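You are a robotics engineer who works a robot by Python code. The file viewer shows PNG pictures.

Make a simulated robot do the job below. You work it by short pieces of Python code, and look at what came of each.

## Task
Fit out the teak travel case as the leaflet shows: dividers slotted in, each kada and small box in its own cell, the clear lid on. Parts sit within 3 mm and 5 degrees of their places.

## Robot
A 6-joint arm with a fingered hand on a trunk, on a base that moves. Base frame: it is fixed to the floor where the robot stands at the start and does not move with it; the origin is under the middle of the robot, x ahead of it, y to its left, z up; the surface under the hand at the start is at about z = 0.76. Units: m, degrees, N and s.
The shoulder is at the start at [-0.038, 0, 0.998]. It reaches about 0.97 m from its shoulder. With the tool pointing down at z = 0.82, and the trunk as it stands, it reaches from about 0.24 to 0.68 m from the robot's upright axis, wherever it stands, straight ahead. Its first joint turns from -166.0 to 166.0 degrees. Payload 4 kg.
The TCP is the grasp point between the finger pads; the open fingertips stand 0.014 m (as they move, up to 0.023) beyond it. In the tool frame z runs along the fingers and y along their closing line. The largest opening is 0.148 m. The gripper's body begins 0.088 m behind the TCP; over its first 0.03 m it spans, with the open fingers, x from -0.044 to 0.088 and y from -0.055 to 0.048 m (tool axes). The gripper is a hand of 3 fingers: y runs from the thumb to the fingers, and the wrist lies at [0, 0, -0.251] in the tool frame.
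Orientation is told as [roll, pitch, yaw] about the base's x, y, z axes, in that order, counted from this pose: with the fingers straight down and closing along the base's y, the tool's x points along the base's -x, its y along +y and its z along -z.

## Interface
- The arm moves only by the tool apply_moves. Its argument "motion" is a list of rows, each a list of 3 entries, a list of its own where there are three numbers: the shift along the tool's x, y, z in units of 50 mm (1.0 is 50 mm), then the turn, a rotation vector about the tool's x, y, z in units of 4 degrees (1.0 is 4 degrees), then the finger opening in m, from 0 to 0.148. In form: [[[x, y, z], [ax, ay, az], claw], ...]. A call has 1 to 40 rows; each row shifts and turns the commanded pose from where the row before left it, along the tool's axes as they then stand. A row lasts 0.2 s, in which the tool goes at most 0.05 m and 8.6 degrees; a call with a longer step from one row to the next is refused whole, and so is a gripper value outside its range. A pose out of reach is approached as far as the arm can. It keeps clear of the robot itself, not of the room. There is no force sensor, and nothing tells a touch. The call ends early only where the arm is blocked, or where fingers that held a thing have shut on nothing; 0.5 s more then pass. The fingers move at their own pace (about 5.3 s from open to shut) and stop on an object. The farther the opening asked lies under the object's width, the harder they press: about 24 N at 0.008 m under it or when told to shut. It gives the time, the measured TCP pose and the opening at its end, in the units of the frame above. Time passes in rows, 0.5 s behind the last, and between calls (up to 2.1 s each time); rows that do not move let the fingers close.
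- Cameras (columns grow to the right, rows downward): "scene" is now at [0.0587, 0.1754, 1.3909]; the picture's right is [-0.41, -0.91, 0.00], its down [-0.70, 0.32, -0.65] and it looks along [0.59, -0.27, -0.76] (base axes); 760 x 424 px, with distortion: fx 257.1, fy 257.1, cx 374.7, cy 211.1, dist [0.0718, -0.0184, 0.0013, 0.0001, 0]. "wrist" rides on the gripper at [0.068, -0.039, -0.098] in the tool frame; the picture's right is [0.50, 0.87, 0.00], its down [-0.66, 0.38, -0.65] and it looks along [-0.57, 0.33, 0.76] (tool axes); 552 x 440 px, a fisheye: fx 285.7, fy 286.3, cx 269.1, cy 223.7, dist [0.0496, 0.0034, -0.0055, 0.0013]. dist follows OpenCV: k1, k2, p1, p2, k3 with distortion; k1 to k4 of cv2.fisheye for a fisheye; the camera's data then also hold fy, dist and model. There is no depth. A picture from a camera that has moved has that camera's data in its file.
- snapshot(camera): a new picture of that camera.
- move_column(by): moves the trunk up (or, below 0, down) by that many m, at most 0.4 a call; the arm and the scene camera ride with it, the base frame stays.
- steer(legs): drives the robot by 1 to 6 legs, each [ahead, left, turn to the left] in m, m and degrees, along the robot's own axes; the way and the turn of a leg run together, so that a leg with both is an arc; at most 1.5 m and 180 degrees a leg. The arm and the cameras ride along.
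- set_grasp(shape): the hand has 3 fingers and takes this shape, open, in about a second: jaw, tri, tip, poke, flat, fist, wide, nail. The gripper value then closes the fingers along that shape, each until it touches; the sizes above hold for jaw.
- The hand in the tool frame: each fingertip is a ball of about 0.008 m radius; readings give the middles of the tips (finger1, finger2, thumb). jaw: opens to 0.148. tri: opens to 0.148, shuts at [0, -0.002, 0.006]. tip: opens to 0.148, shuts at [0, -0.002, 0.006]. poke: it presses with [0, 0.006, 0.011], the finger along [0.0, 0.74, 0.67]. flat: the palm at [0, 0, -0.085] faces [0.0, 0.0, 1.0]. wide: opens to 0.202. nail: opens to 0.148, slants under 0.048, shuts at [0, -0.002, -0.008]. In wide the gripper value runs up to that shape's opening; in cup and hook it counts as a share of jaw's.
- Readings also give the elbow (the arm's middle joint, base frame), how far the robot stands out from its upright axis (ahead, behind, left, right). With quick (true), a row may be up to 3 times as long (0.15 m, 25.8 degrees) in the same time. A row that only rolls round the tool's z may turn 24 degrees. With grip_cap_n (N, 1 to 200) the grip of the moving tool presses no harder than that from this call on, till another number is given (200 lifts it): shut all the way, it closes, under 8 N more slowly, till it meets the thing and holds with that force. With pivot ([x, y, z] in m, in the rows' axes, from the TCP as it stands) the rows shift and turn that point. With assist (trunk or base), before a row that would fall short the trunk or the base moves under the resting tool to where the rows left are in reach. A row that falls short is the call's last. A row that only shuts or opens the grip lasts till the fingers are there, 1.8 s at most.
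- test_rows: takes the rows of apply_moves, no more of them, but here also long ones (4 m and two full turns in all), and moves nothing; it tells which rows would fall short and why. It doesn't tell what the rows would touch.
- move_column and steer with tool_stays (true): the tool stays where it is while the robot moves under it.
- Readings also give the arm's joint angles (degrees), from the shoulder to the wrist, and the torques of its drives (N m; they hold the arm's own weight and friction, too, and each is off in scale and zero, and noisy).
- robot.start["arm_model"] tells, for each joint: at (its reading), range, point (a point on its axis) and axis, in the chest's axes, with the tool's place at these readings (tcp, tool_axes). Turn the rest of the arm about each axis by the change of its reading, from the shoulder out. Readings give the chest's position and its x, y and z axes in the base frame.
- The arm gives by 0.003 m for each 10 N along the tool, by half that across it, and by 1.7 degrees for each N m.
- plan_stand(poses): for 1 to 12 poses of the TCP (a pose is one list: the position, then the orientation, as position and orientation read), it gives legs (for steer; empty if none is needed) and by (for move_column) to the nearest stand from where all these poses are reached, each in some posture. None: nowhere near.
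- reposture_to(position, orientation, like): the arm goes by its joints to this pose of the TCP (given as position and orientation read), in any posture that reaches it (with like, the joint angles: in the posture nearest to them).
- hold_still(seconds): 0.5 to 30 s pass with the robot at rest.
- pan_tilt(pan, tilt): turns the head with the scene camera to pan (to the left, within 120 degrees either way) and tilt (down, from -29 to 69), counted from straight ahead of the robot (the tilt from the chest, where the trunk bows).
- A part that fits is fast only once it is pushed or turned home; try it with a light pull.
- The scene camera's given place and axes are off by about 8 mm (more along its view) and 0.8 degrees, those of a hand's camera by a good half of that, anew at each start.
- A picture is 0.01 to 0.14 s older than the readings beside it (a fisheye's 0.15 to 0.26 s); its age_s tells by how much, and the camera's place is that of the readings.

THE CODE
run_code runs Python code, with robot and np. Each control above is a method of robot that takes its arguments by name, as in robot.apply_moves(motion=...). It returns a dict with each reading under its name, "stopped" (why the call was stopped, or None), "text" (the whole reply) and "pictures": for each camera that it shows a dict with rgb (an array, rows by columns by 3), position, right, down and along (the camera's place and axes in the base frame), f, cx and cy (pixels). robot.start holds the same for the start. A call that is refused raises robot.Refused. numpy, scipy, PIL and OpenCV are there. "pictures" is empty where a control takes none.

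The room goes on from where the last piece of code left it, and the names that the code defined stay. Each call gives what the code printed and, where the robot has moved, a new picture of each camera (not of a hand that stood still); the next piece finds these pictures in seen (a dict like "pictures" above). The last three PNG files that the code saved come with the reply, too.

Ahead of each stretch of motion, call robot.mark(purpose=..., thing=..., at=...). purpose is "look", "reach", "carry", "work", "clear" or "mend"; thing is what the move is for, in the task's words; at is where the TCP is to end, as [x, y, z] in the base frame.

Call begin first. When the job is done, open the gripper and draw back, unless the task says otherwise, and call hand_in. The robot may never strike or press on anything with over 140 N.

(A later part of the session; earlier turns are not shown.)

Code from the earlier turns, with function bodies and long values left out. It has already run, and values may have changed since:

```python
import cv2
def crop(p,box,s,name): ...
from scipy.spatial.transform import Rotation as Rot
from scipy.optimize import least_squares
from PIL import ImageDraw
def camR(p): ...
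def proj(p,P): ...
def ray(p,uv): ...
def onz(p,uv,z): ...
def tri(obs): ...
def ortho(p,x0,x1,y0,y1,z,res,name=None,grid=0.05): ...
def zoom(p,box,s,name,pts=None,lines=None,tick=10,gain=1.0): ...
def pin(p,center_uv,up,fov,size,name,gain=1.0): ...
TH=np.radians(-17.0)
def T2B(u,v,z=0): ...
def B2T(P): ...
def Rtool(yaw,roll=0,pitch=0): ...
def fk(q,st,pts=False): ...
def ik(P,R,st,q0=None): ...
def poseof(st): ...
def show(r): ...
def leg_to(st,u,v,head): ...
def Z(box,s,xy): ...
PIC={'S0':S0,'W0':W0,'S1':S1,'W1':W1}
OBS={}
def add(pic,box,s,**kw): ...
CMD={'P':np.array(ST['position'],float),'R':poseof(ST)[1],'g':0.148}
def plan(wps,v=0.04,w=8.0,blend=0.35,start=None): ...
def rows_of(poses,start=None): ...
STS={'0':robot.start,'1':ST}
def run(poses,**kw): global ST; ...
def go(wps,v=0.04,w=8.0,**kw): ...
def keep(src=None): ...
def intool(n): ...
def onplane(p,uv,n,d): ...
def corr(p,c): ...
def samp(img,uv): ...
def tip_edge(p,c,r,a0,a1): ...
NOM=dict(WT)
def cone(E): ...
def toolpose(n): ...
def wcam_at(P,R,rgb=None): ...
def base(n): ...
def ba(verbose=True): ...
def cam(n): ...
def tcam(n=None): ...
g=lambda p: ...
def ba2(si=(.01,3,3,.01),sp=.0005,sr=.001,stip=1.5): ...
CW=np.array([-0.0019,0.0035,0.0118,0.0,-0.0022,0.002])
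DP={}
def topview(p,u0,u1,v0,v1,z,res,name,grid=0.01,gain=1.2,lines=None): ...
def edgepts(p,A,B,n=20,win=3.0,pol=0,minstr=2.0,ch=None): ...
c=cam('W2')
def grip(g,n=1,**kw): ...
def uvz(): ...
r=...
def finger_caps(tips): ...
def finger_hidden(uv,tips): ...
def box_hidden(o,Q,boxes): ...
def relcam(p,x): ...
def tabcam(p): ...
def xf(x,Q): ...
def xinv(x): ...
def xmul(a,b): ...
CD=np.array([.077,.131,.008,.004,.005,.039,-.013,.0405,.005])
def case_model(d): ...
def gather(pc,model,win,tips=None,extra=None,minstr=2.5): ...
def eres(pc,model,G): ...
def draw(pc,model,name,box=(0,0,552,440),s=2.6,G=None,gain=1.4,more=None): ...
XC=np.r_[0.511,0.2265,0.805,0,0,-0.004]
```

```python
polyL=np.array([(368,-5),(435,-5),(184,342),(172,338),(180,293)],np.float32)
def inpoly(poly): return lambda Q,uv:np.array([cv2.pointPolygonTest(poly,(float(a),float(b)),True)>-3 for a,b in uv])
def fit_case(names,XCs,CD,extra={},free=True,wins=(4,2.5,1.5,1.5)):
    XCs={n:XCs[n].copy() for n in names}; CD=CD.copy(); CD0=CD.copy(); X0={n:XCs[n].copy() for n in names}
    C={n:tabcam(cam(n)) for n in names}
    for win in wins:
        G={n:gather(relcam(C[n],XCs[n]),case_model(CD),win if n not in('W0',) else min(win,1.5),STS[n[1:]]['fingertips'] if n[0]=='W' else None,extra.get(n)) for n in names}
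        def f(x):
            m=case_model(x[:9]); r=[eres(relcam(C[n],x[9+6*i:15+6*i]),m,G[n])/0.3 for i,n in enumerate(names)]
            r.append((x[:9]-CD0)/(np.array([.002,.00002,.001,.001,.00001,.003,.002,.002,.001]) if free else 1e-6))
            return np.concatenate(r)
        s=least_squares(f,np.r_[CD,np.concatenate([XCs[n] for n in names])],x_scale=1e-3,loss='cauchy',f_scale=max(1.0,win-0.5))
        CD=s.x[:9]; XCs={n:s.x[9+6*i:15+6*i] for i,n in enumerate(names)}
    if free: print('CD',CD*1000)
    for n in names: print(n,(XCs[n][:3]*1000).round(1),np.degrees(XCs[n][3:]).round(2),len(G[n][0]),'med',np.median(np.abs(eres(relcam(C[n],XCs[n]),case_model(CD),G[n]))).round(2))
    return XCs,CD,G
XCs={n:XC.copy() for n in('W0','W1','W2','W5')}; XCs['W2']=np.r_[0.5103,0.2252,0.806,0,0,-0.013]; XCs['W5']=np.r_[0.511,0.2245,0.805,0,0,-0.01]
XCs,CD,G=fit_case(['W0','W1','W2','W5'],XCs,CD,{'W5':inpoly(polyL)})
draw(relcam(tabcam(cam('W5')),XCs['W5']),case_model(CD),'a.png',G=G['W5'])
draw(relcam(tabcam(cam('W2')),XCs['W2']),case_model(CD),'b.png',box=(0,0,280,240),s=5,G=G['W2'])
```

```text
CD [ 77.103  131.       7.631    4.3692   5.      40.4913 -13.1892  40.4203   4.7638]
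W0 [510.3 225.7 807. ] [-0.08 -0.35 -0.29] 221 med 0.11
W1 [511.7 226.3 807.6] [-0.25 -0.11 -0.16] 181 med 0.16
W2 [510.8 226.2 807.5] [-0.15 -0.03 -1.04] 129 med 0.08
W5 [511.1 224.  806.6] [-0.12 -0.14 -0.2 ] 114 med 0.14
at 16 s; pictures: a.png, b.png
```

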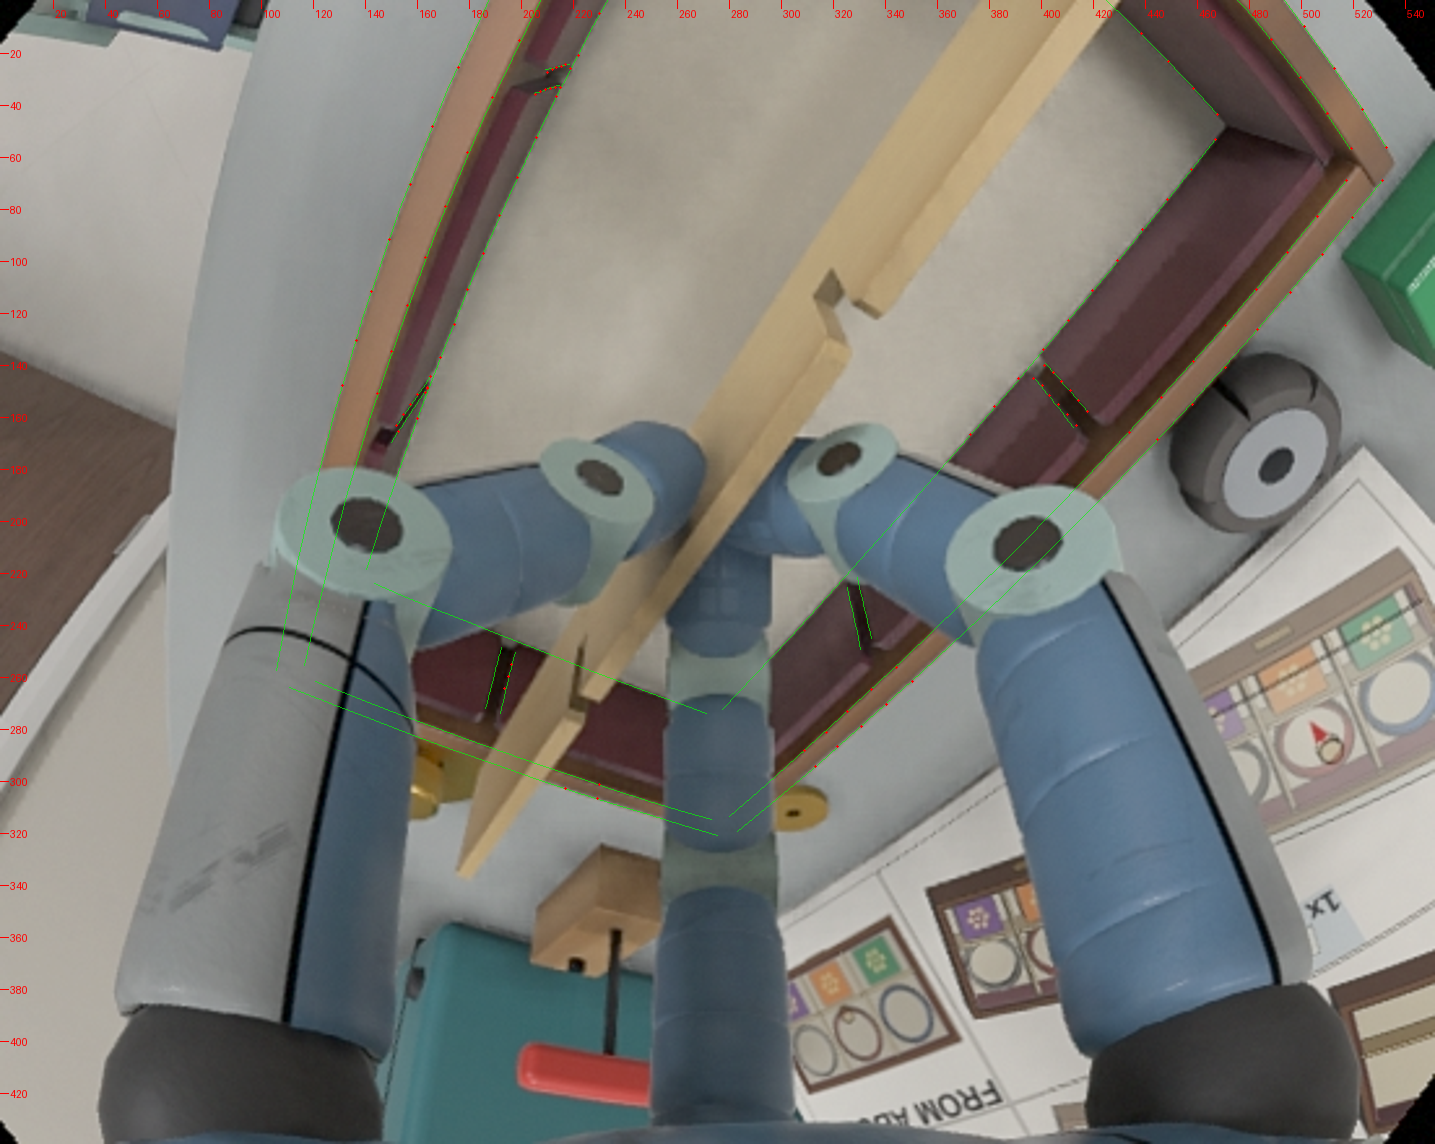

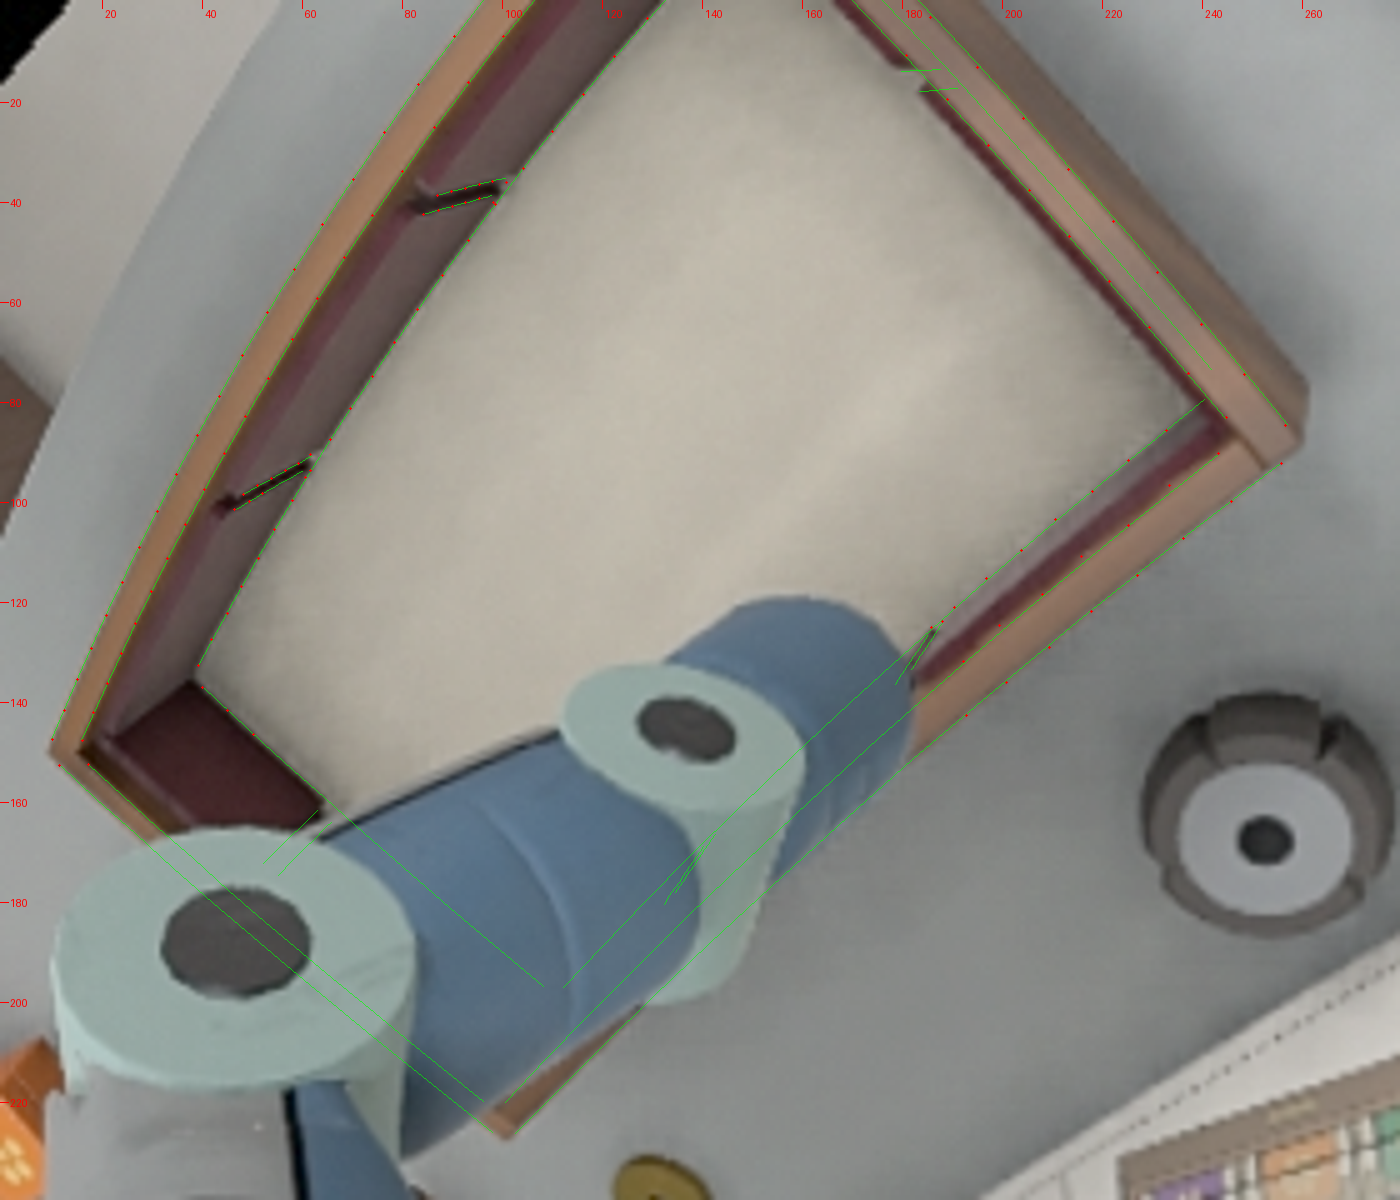

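```python
def avgsnap(n,camera='wrist',k=4):
    ims=[PIC[n]['rgb'].astype(float)]+[robot.snapshot(camera=camera)['pictures'][camera]['rgb'].astype(float) for i in range(k)]
    PIC[n]=dict(PIC[n]); PIC[n]['rgb']=np.mean(ims[1:],0).round().astype(np.uint8)
avgsnap('W5')
LD=np.array([.1225,.034,.004,.04042,.005,.017])
def long_model(d):
    L,H,t,nb,nw,nd=d; h=t/2; S=[]
    for b0,b1,n in((-L+.004,-nb-.008,20),(-nb+.008,nb-.007,24),(nb+.007,.08,20)):
        S+=[((h,b0,0),(h,b1,0),n),((-h,b0,0),(-h,b1,0),n//2)]
    S+=[((-h,-L+.005,-H),(-h,-.045,-H),16),((-h,.012,-H),(-h,.095,-H),30),((-h,-L,-.003),(-h,-L,-H+.003),14),((-h*.4,-L,0),(h*.4,-L,0),3)]
    S+=[((-h,-nb-nw/2,-.004),(-h,-nb-nw/2,-nd+.003),6),((-h,-nb+nw/2,-.004),(-h,-nb+nw/2,-nd+.003),6),((-h,nb-nw/2,-.005),(-h,nb-nw/2,-nd+.003),6),((-h,nb-nw*.25,-nd),(-h,nb+nw*.25,-nd),3),((-h,nb+nw/2,-nd+.006),(-h,nb+nw/2,-nd+.002),3)]
    return S,[]
def fit_obj(c,x0,modelf,d0,sd,wins=(3,2,1.2,1.2),tips=None,extra=None,prior=None,minstr=1.2,verbose=True):
    x=np.r_[x0,d0]
    for win in wins:
        G=gather(relcam(c,x[:6]),modelf(x[6:]),win,tips,extra,minstr=minstr)
        def f(x):
            r=[eres(relcam(c,x[:6]),modelf(x[6:]),G)/0.25,(x[6:]-d0)/sd]
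            if prior is not None: r.append((x[:6]-x0)/prior)
            return np.concatenate(r)
        s=least_squares(f,x,x_scale=1e-3,loss='soft_l1' if win>2.5 else 'cauchy',f_scale=max(1.5,win)); x=s.x
    sdv=np.sqrt(np.diag(np.linalg.pinv(s.jac.T@s.jac)))
    if verbose: print('pose',(x[:3]*1000).round(2),np.degrees(x[3:6]).round(2),'sd',(sdv[:3]*1000).round(2),np.degrees(sdv[3:6]).round(2),'dims',(x[6:]*1000).round(2),len(G[0]),'med',np.median(np.abs(s.fun[:len(G[0])]*.25)).round(2))
    return x[:6],x[6:],G
c=tabcam(cam('W5')); tp=B2T(toolpose('5')[0]); print(tp)
kp=[((.002,-.1225,0),Z((150,200),8,(248,1106))),((-.002,-.1225,0),Z((150,200),8,(206,1092))),((-.002,-.1225,-.034),Z((150,200),8,(278,772))),((.002,.0445,0),Z((280,0),5,(302,597))),((.002,.0363,0),Z((280,0),5,(238,690))),((.002,-.0363,0),Z((150,200),8,(645,562))),((-.002,.038,-.017),Z((280,0),5,(163,571)))]
s=least_squares(lambda x:np.concatenate([proj(relcam(c,x),np.array(P))-uv for P,uv in kp]),np.r_[tp+[-.003,0,.004],0,0,0]); print(s.x,s.fun)
XL,LD1,GL=fit_obj(c,s.x,long_model,LD,np.array([.002,.003,.0003,1e-6,.0005,.002]))
draw(relcam(c,XL),long_model(LD1),'a.png',box=(150,0,450,350),s=4,G=GL)
X5,_,G=fit_case(['W5'],XCs,CD,{'W5':inpoly(polyL)},free=False,wins=(2,1.5))
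rel=xmul(xinv(X5['W5']),XL); print('divider in case',rel[:3]*1000,np.degrees(rel[3:]))
print('bottom corners',xf(rel,np.array([[0,-LD1[0],-LD1[1]],[0,LD1[0],-LD1[1]]]))*1000)
```

```text
[0.5027 0.226  0.8444]
[ 0.4996  0.2242  0.8504  0.0003 -0.0225  0.0046] [-0.2482  0.5131 -0.5662  0.4738  0.4428  0.0531  0.6611  0.0747 -1.4267  1.6784  0.7761 -1.1868  0.4007 -1.6023]
pose [499.92 223.89 849.94] [-0.22 -0.2   0.05] sd [0.09 0.07 0.24] [0.18 0.2  0.06] dims [121.43  33.27   4.01  40.42   4.96  16.61] 178 med 0.09
W5 [511.2 224.  806.6] [-0.13 -0.11 -0.2 ] 116 med 0.14
divider in case [-11.1505  -0.2643  43.3267] [-0.0929 -0.0901  0.2566]
bottom corners [[ -10.5545 -121.7496   10.2512]
 [ -11.6417  121.1132    9.8565]]
at 16 s; pictures: a.png
```

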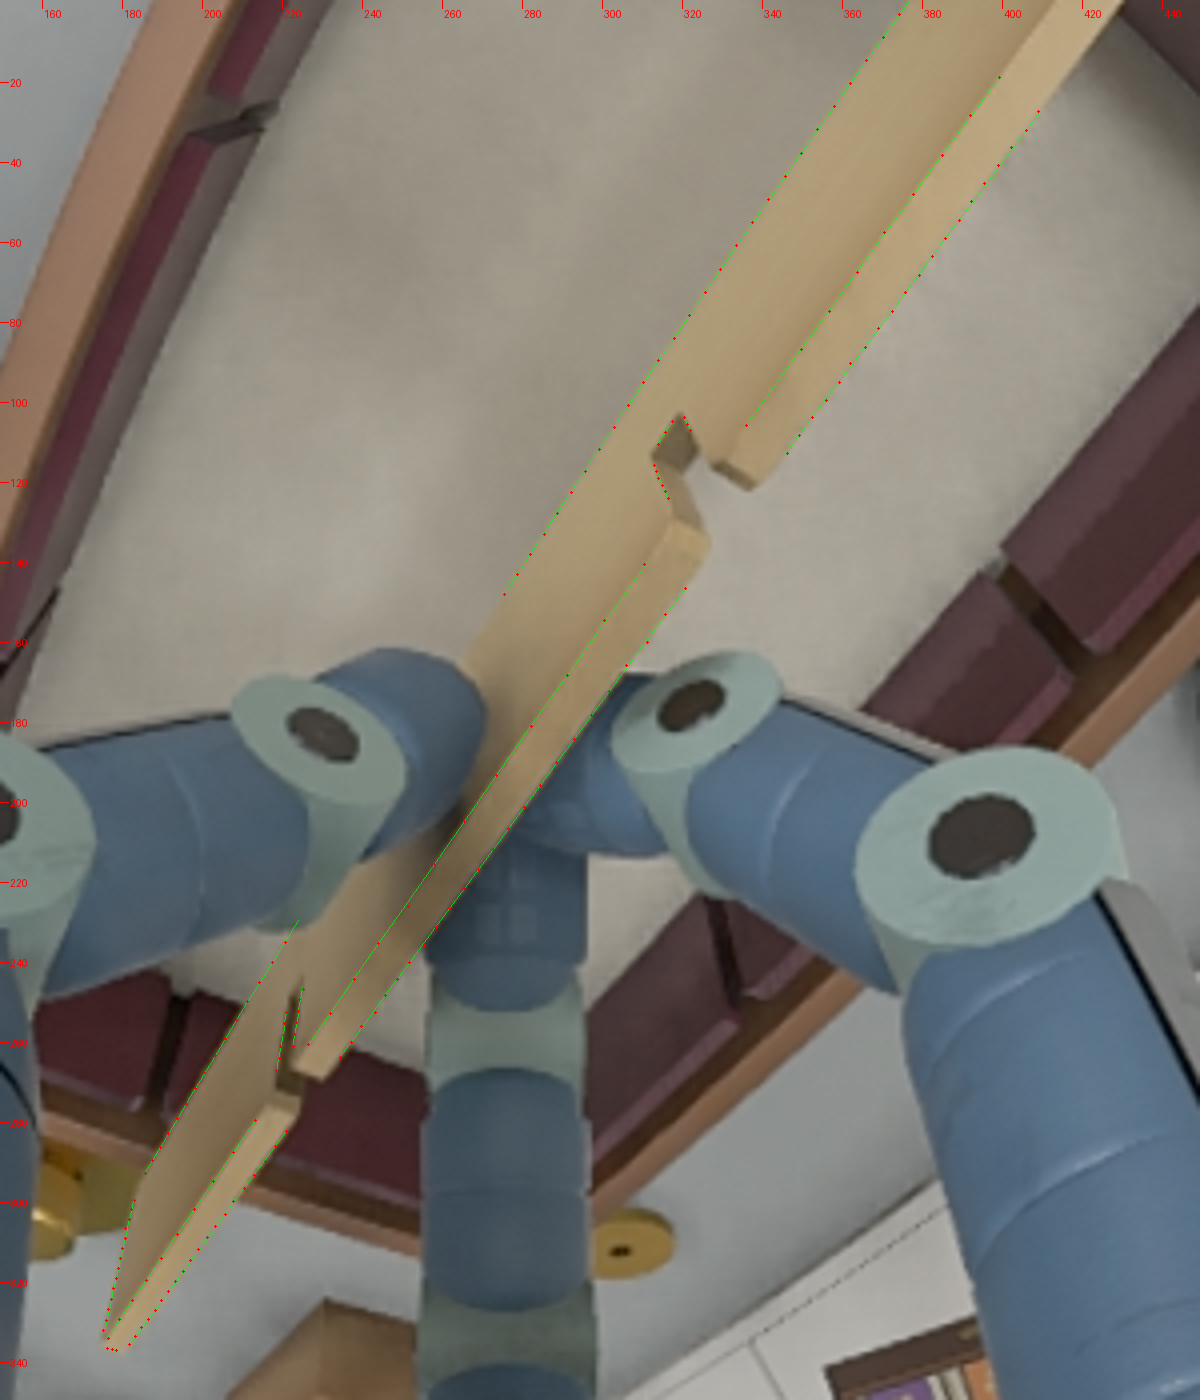

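```python
def nudge(du=0,dv=0,dz=0,rot=(0,0,0),about=None):
    """new commanded pose: shift in mm (table axes), turn in degrees about table axes"""
    Rr=Rot.from_rotvec(np.radians(T2B(*rot))).as_matrix(); P=CMD['P']
    if about is not None: P=about+Rr@(P-about)
    return P+T2B(du,dv,dz)/1000, Rr@CMD['R']
def campose(c): return np.r_[c['position'],Rot.from_matrix(camR(c).T).as_rotvec()]
HELD=xmul(xinv(campose(tabcam(cam('W5')))),XL); XCASE=X5['W5']
def locate_case(n,extra=None):
    global XCASE
    X,_,G=fit_case([n],{n:XCASE},CD,{n:extra},free=False,wins=(5,3,2,1.5)); XCASE=X[n]; return G[n]
def check_long():
    global HELD
    n='W'+keep(); avgsnap(n); c=tabcam(cam(n))
    XL,_,GL=fit_obj(c,xmul(campose(c),HELD),long_model,LD1,np.full(6,1e-6)); HELD=xmul(xinv(campose(c)),XL)
    G=locate_case(n,inpoly(polyL)); rel=xmul(xinv(XCASE),XL); print('divider in case',rel[:3]*1000,np.degrees(rel[3:]))
    print('bottom corners',xf(rel,np.array([[0,-LD1[0],-LD1[1]],[0,LD1[0],-LD1[1]]]))*1000)
    draw(relcam(c,XCASE),case_model(CD),'a.png',G=G,more=[xf(rel,np.array(s[:2])) for s in long_model(LD1)[0]]); return rel
r=go([(*nudge(-2.04,0.3,-9,(0,0,-0.26)),None,0.006)])
```

```text
t 16.9 stop None uvz [0.4993 0.2249 0.8358] ori [0.1, 0.0, -107.6] gap 0.0057 err mm [ 0.3 -1.4 -0.2] deg [-0.03 -0.1  -0.04]
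  q [9.9, 6.3, 0.0, 126.5, 3.2, 36.0, -12.4] tq [0.93, -13.06, 0.71, -5.88, 0.2, -0.16, -0.01] tips [[0.0038, 0.0034, 0.0041], [-0.0064, 0.0042, 0.004], [0.0001, -0.0099, 0.0043]]
at 17 s; pictures: scene, wrist
```

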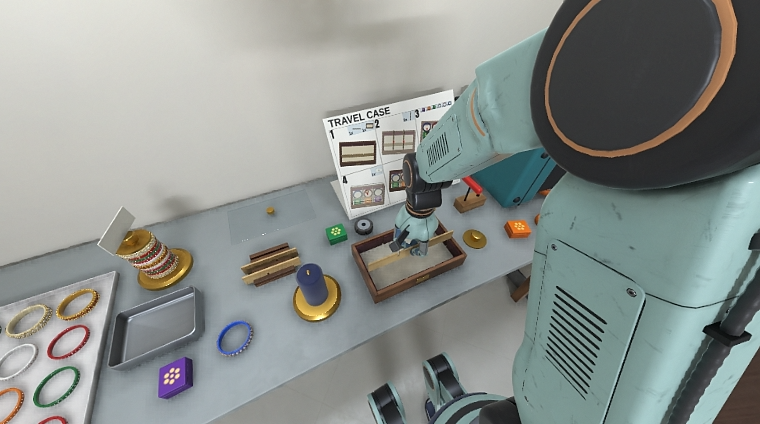

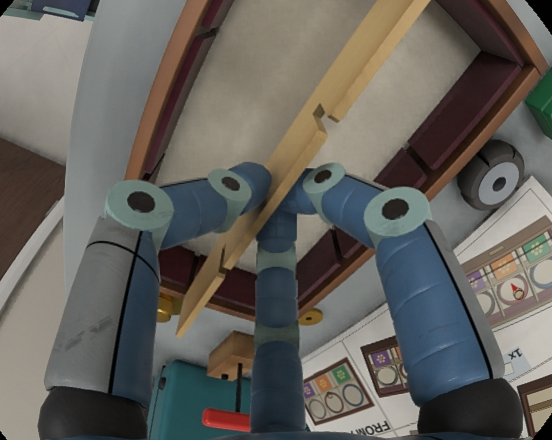

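```python
rel=check_long(); zoom(PIC['W6'],(150,240,260,350),9,'b.png',gain=1.9)
```

```text
kept 6
pose [496.91 222.82 840.91] [-0.31 -0.18 -0.53] sd [0.07 0.06 0.19] [0.09 0.06 0.03] dims [121.43  33.27   4.01  40.42   4.96  16.61] 178 med 0.08
W6 [510.2 223.5 805.6] [-0.12  0.02 -0.3 ] 115 med 0.13
divider in case [-13.3243  -0.842   35.3253] [-0.1884 -0.2056 -0.2322]
bottom corners [[ -13.6979 -122.3827    2.4512]
 [ -12.7124  120.4795    1.6543]]
at 17 s; pictures: a.png, b.png
```

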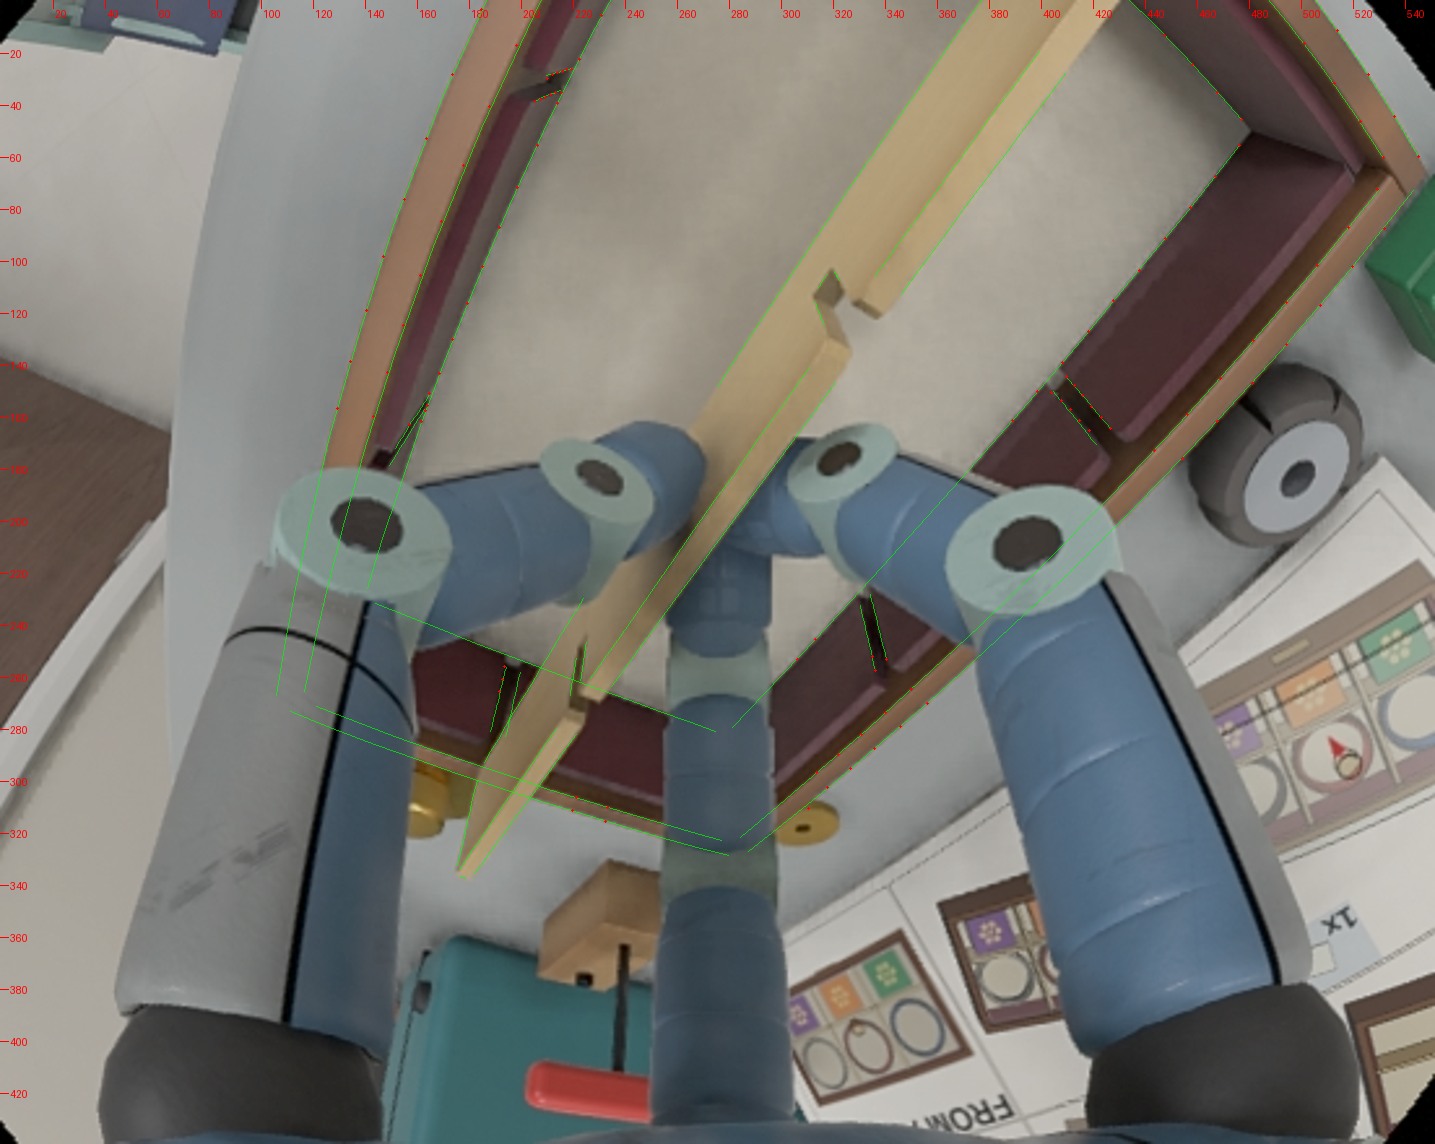

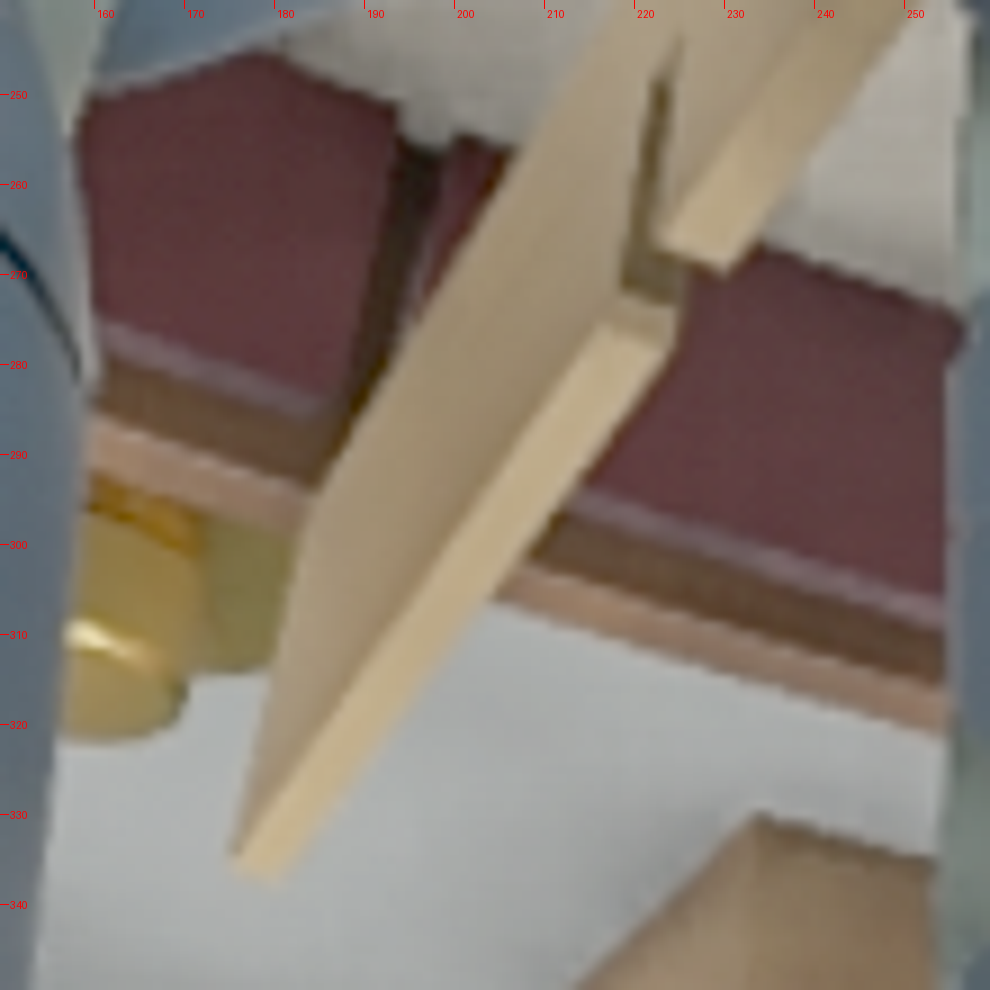

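```python
r=go([(*nudge(0,0.8,-1,(0,0,0.15)),None,0.002),(*nudge(0,0.8,-16,(0,0,0.15)),None,0.004)])
seen2={c:robot.snapshot(camera=c)['pictures'][c] for c in('scene','wrist')}
_keep=keep
def keep(src=None): return _keep({c:robot.snapshot(camera=c)['pictures'][c] for c in('scene','wrist')})
rel=check_long(); zoom(PIC['W7'],(150,240,260,350),9,'b.png',gain=1.9); zoom(PIC['S7'],(340,200,480,310),8,'c.png')
```

```text
t 18.6 stop None uvz [0.5001 0.2268 0.8203] ori [0.0, 0.0, -107.6] gap 0.0057 err mm [ 1.2 -0.3  0.3] deg [ 0.    0.   -0.19]
  q [9.5, 8.4, 0.0, 127.1, 3.3, 33.4, -12.2] tq [0.78, -13.2, 0.53, -5.24, 0.17, -0.15, 0.01] tips [[0.0038, 0.0034, 0.0041], [-0.0064, 0.0042, 0.004], [0.0001, -0.0099, 0.0043]]
kept 7
pose [496.71 224.24 824.97] [-0.65 -0.13 -0.43] sd [0.08 0.07 0.21] [0.1  0.07 0.03] dims [121.43  33.27   4.01  40.42   4.96  16.61] 179 med 0.1
W7 [510.6 224.4 806.8] [-0.12  0.09 -0.23] 99 med 0.15
divider in case [-13.9146  -0.207   18.1273] [-0.533  -0.2179 -0.2004]
bottom corners [[ -14.2155 -121.9435  -14.0153]
 [ -13.3616  120.9101  -16.2728]]
at 19 s; pictures: scene, wrist, a.png, b.png, c.png
```

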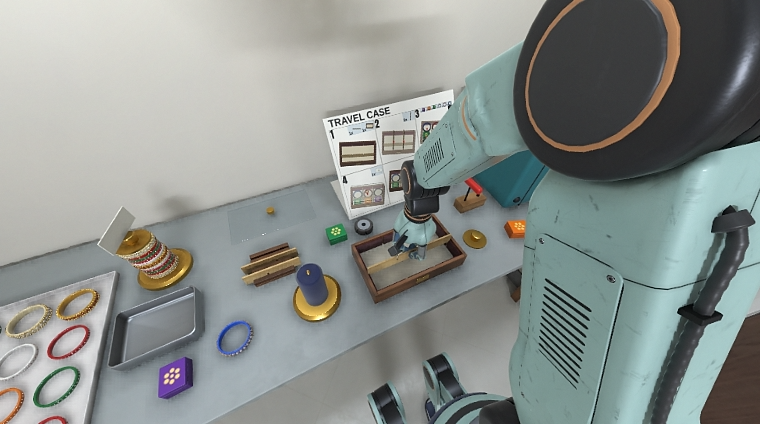

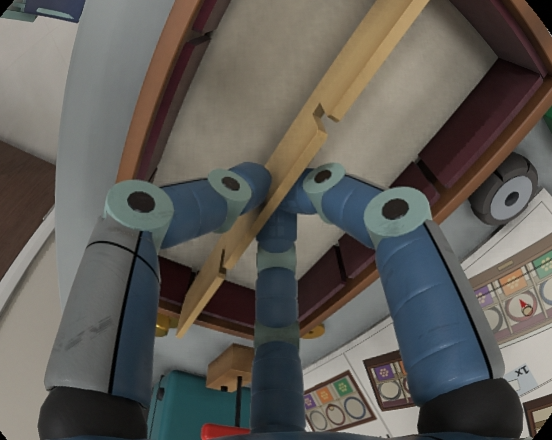

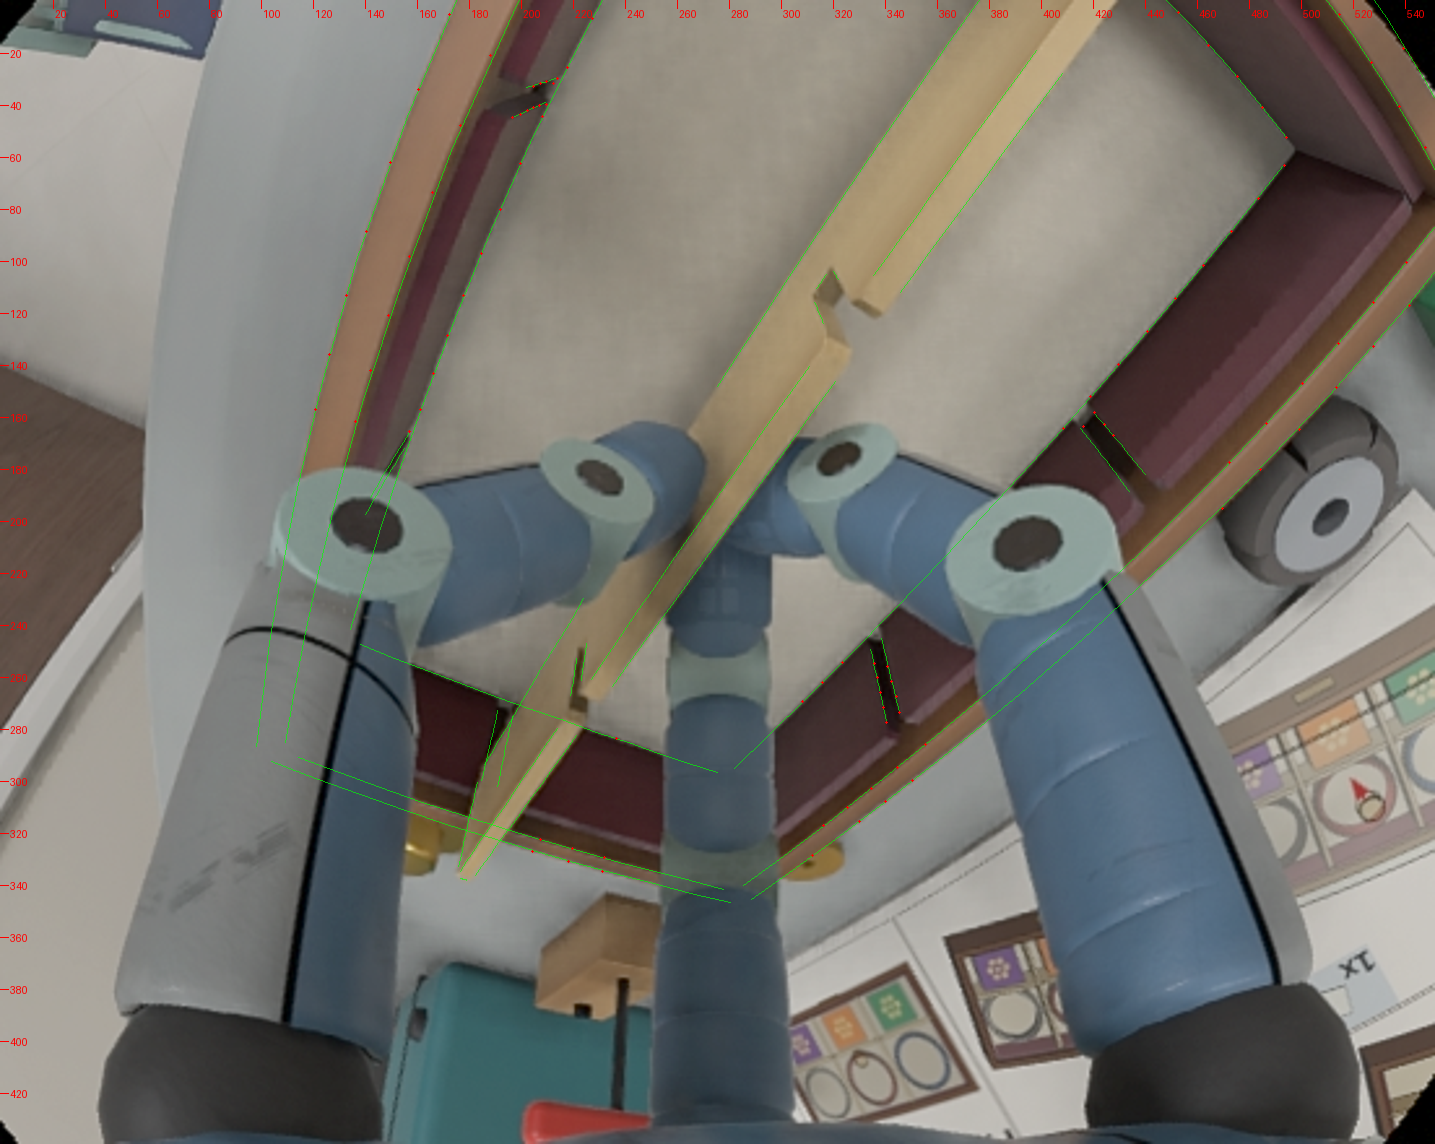

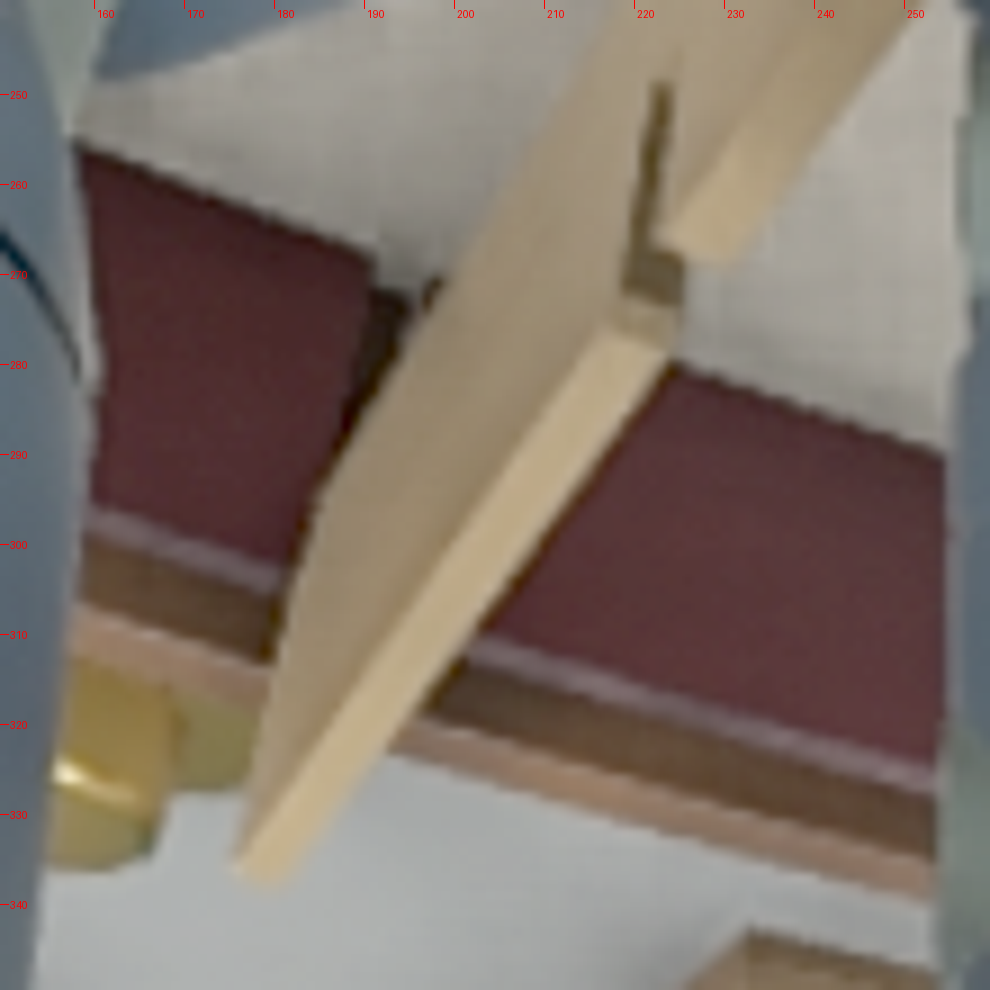

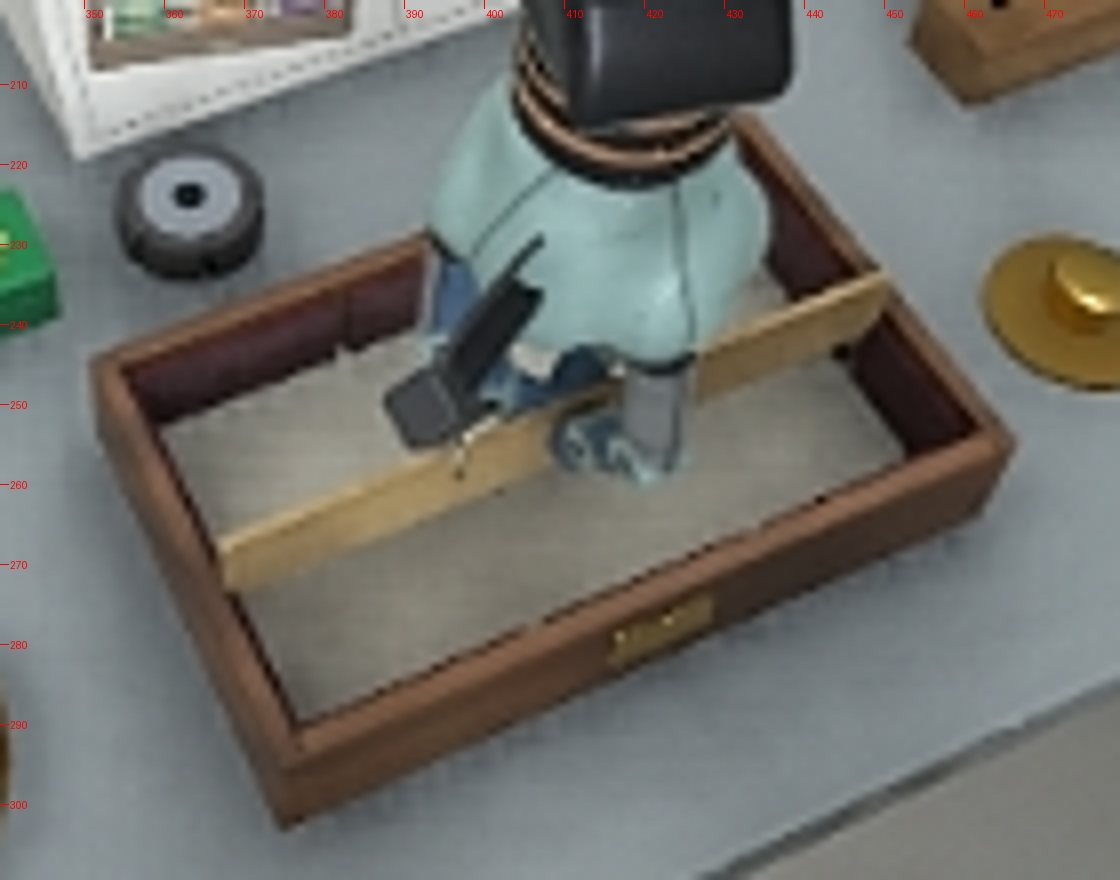

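```python
robot.mark(purpose='work',thing='long divider',at=nudge(0.5,0.2,-26.5)[0].tolist())
r=go([(*nudge(0.5,0.2,-6,(0,0,0.1)),None,0.005),(*nudge(0.5,0.2,-26.5,(0,0,0.1)),None,0.005)])
rel=check_long(); zoom(PIC['S8'],(340,200,480,310),8,'c.png')
```

```text
t 20.3 stop None uvz [0.4992 0.2262 0.793 ] ori [0.1, 0.0, -107.6] gap 0.0057 err mm [-0.3 -1.1 -0.5] deg [-0.03 -0.1  -0.29]
  q [9.4, 12.0, 0.0, 127.7, 3.6, 29.2, -12.5] tq [1.34, -12.46, 0.65, -4.68, 0.26, -0.23, 0.01] tips [[0.0038, 0.0034, 0.0041], [-0.0064, 0.0042, 0.004], [0.0001, -0.0099, 0.0043]]
kept 8
pose [496.54 224.33 799.85] [-0.19 -0.07 -0.42] sd [0.08 0.06 0.2 ] [0.09 0.07 0.03] dims [121.43  33.27   4.01  40.42   4.96  16.61] 179 med 0.09
W8 [510.1 224.5 807.4] [-0.21 -0.04 -0.29] 81 med 0.13
divider in case [-13.583   -0.1878  -7.537 ] [ 0.0185 -0.0234 -0.1274]
bottom corners [[ -13.8393 -121.6096  -40.8492]
 [ -13.2994  121.2554  -40.7707]]
at 20 s; pictures: scene, wrist, a.png, c.png
```

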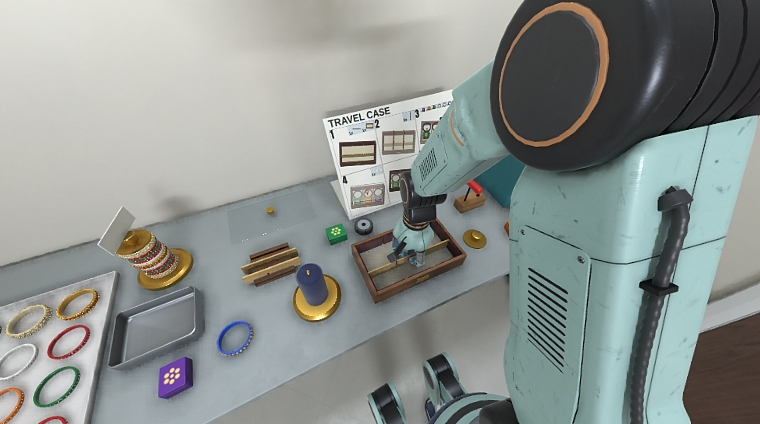

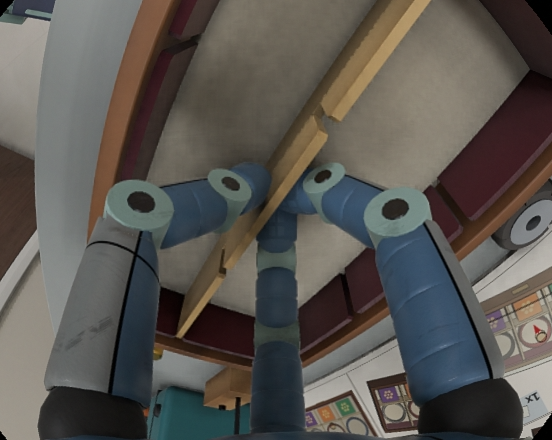

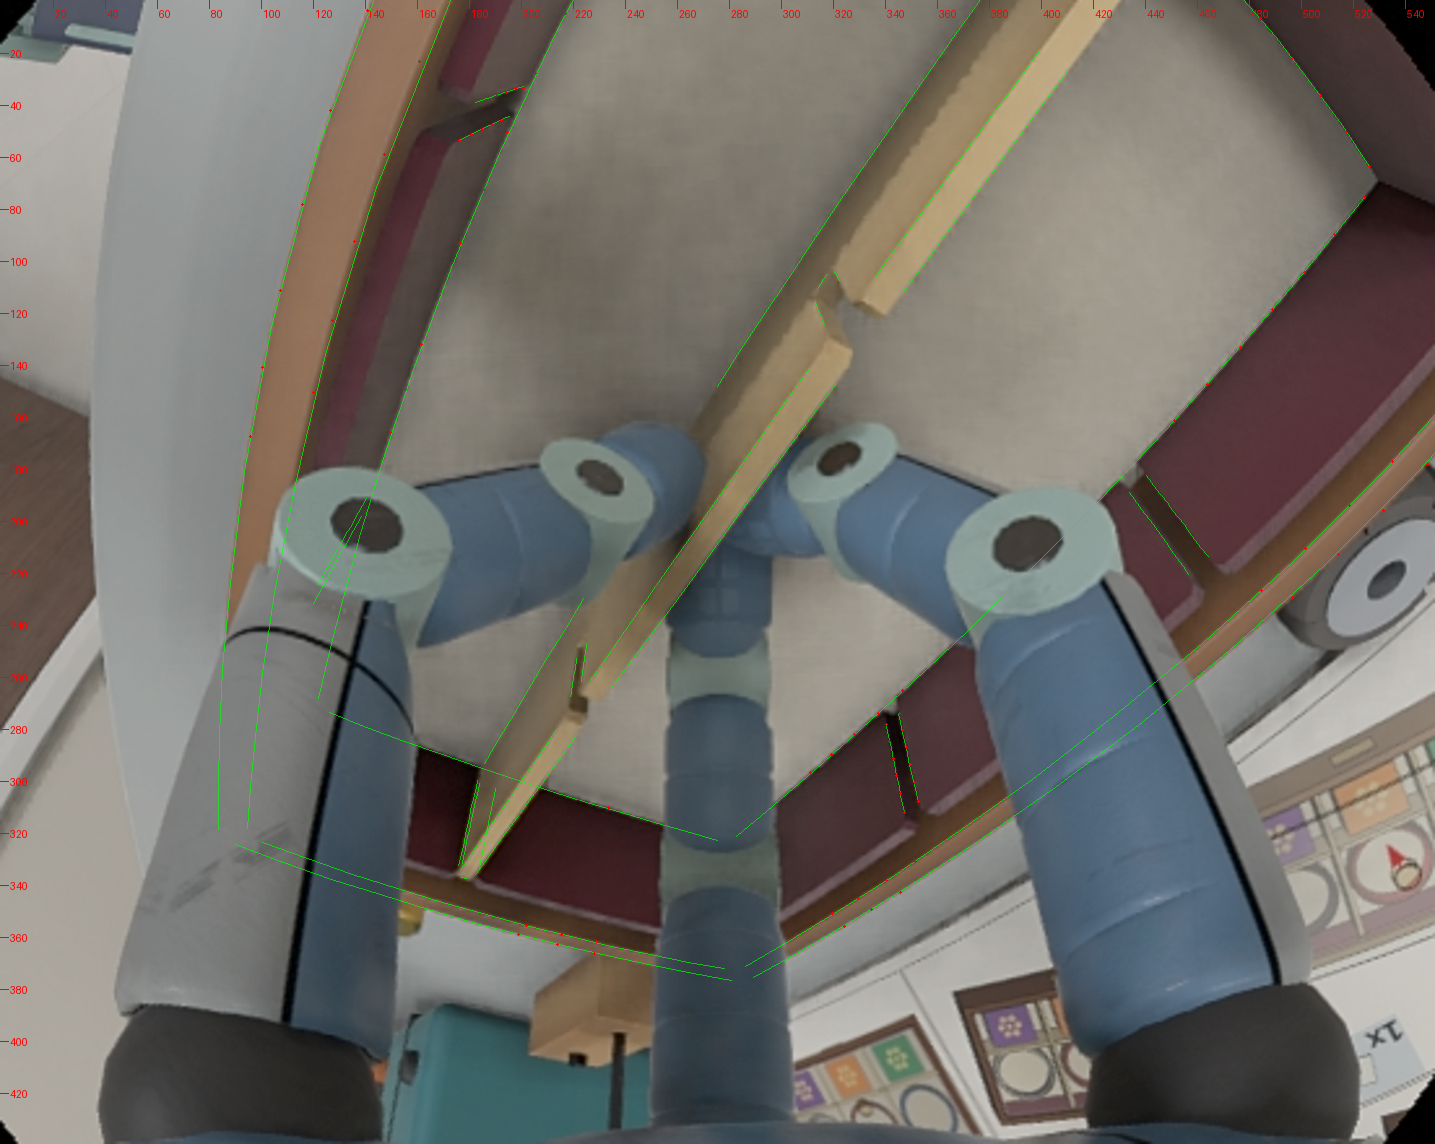

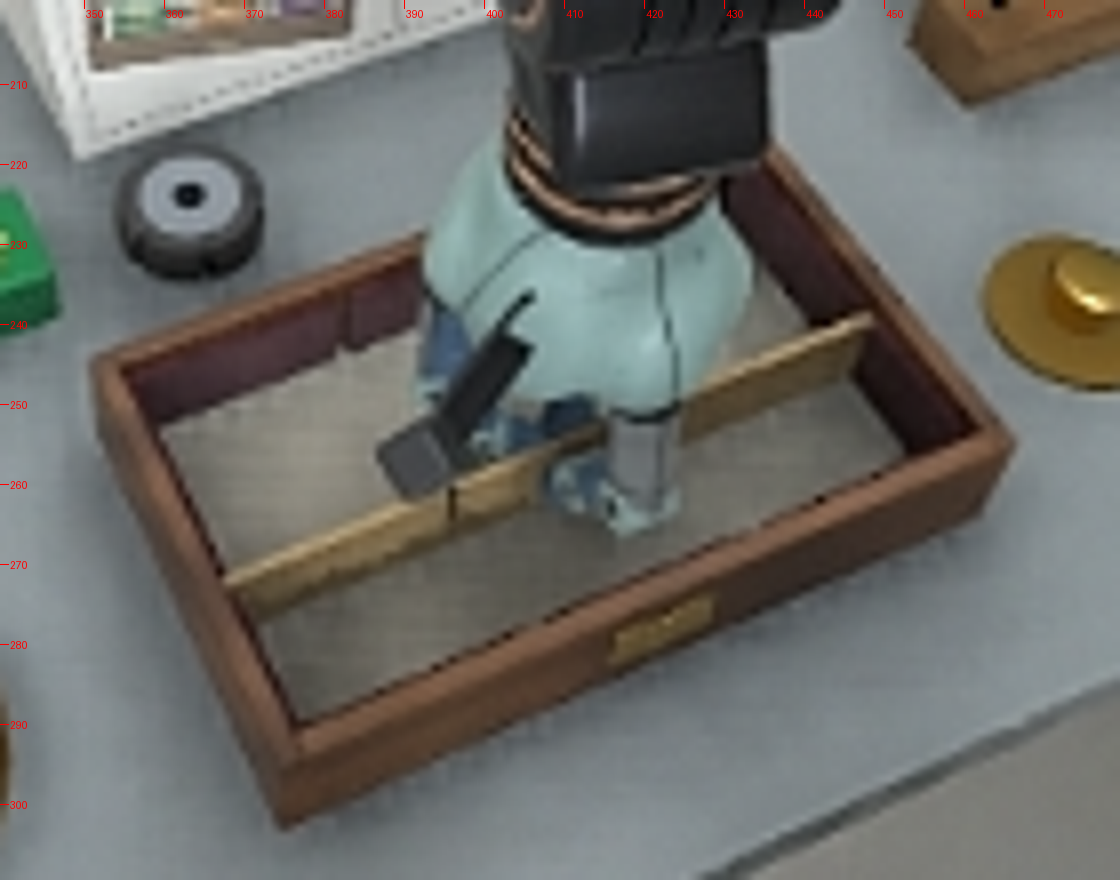

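```python
P0,R0=CMD['P'].copy(),CMD['R'].copy()
r=run([(P0+[0,0,-z/1000],R0,0.0) for z in(1.5,3,4,4)])
rel=check_long()
r=run([(P0+[0,0,z/1000],R0,0.0) for z in(-1.5,1,3)])
rel=check_long()
```

```text
t 21.2 stop None uvz [0.4993 0.2275 0.7933] ori [0.2, 0.0, -107.6] gap 0.006 err mm [-0.2  0.2  3.8] deg [-0.06 -0.19 -0.29]
  q [9.3, 12.0, 0.0, 127.8, 3.6, 28.9, -12.4] tq [0.05, -10.76, 0.39, -2.73, 0.36, -0.03, 0.03] tips [[0.0038, 0.0034, 0.0041], [-0.0064, 0.0042, 0.004], [0.0001, -0.0099, 0.0043]]
kept 9
pose [497.33 225.31 799.53] [-0.22  0.15 -0.42] sd [0.08 0.06 0.19] [0.09 0.07 0.03] dims [121.43  33.27   4.01  40.42   4.96  16.61] 178 med 0.09
W9 [510.8 225.2 807.2] [-0.16  0.08 -0.27] 81 med 0.12
divider in case [-13.436    0.0285  -7.6462] [-0.0607  0.0692 -0.1513]
bottom corners [[ -13.7969 -121.439   -40.7902]
 [ -13.1556  121.4256  -41.048 ]]
t 22.1 stop None uvz [0.5004 0.2274 0.7954] ori [0.1, 0.0, -107.6] gap 0.0059 err mm [ 0.9  0.1 -1.1] deg [-0.03 -0.1  -0.29]
  q [9.4, 11.7, 0.0, 127.7, 3.6, 29.5, -12.4] tq [0.78, -14.2, 0.56, -5.37, 0.14, -0.08, 0.04] tips [[0.0038, 0.0034, 0.0041], [-0.0064, 0.0042, 0.004], [0.0001, -0.0099, 0.0043]]
kept 10
pose [497.78 224.52 800.87] [-0.32  0.   -0.45] sd [0.08 0.07 0.2 ] [0.09 0.07 0.03] dims [121.43  33.27   4.01  40.42   4.96  16.61] 178 med 0.1
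W10 [511.2 224.4 808.1] [-0.16  0.04 -0.25] 81 med 0.12
divider in case [-13.4443   0.0624  -7.2782] [-0.1618 -0.0402 -0.2065]
bottom corners [[ -13.8589 -121.4631  -40.2083]
 [ -12.9833  121.3999  -40.8938]]
at 22 s; pictures: scene, wrist, a.png
```

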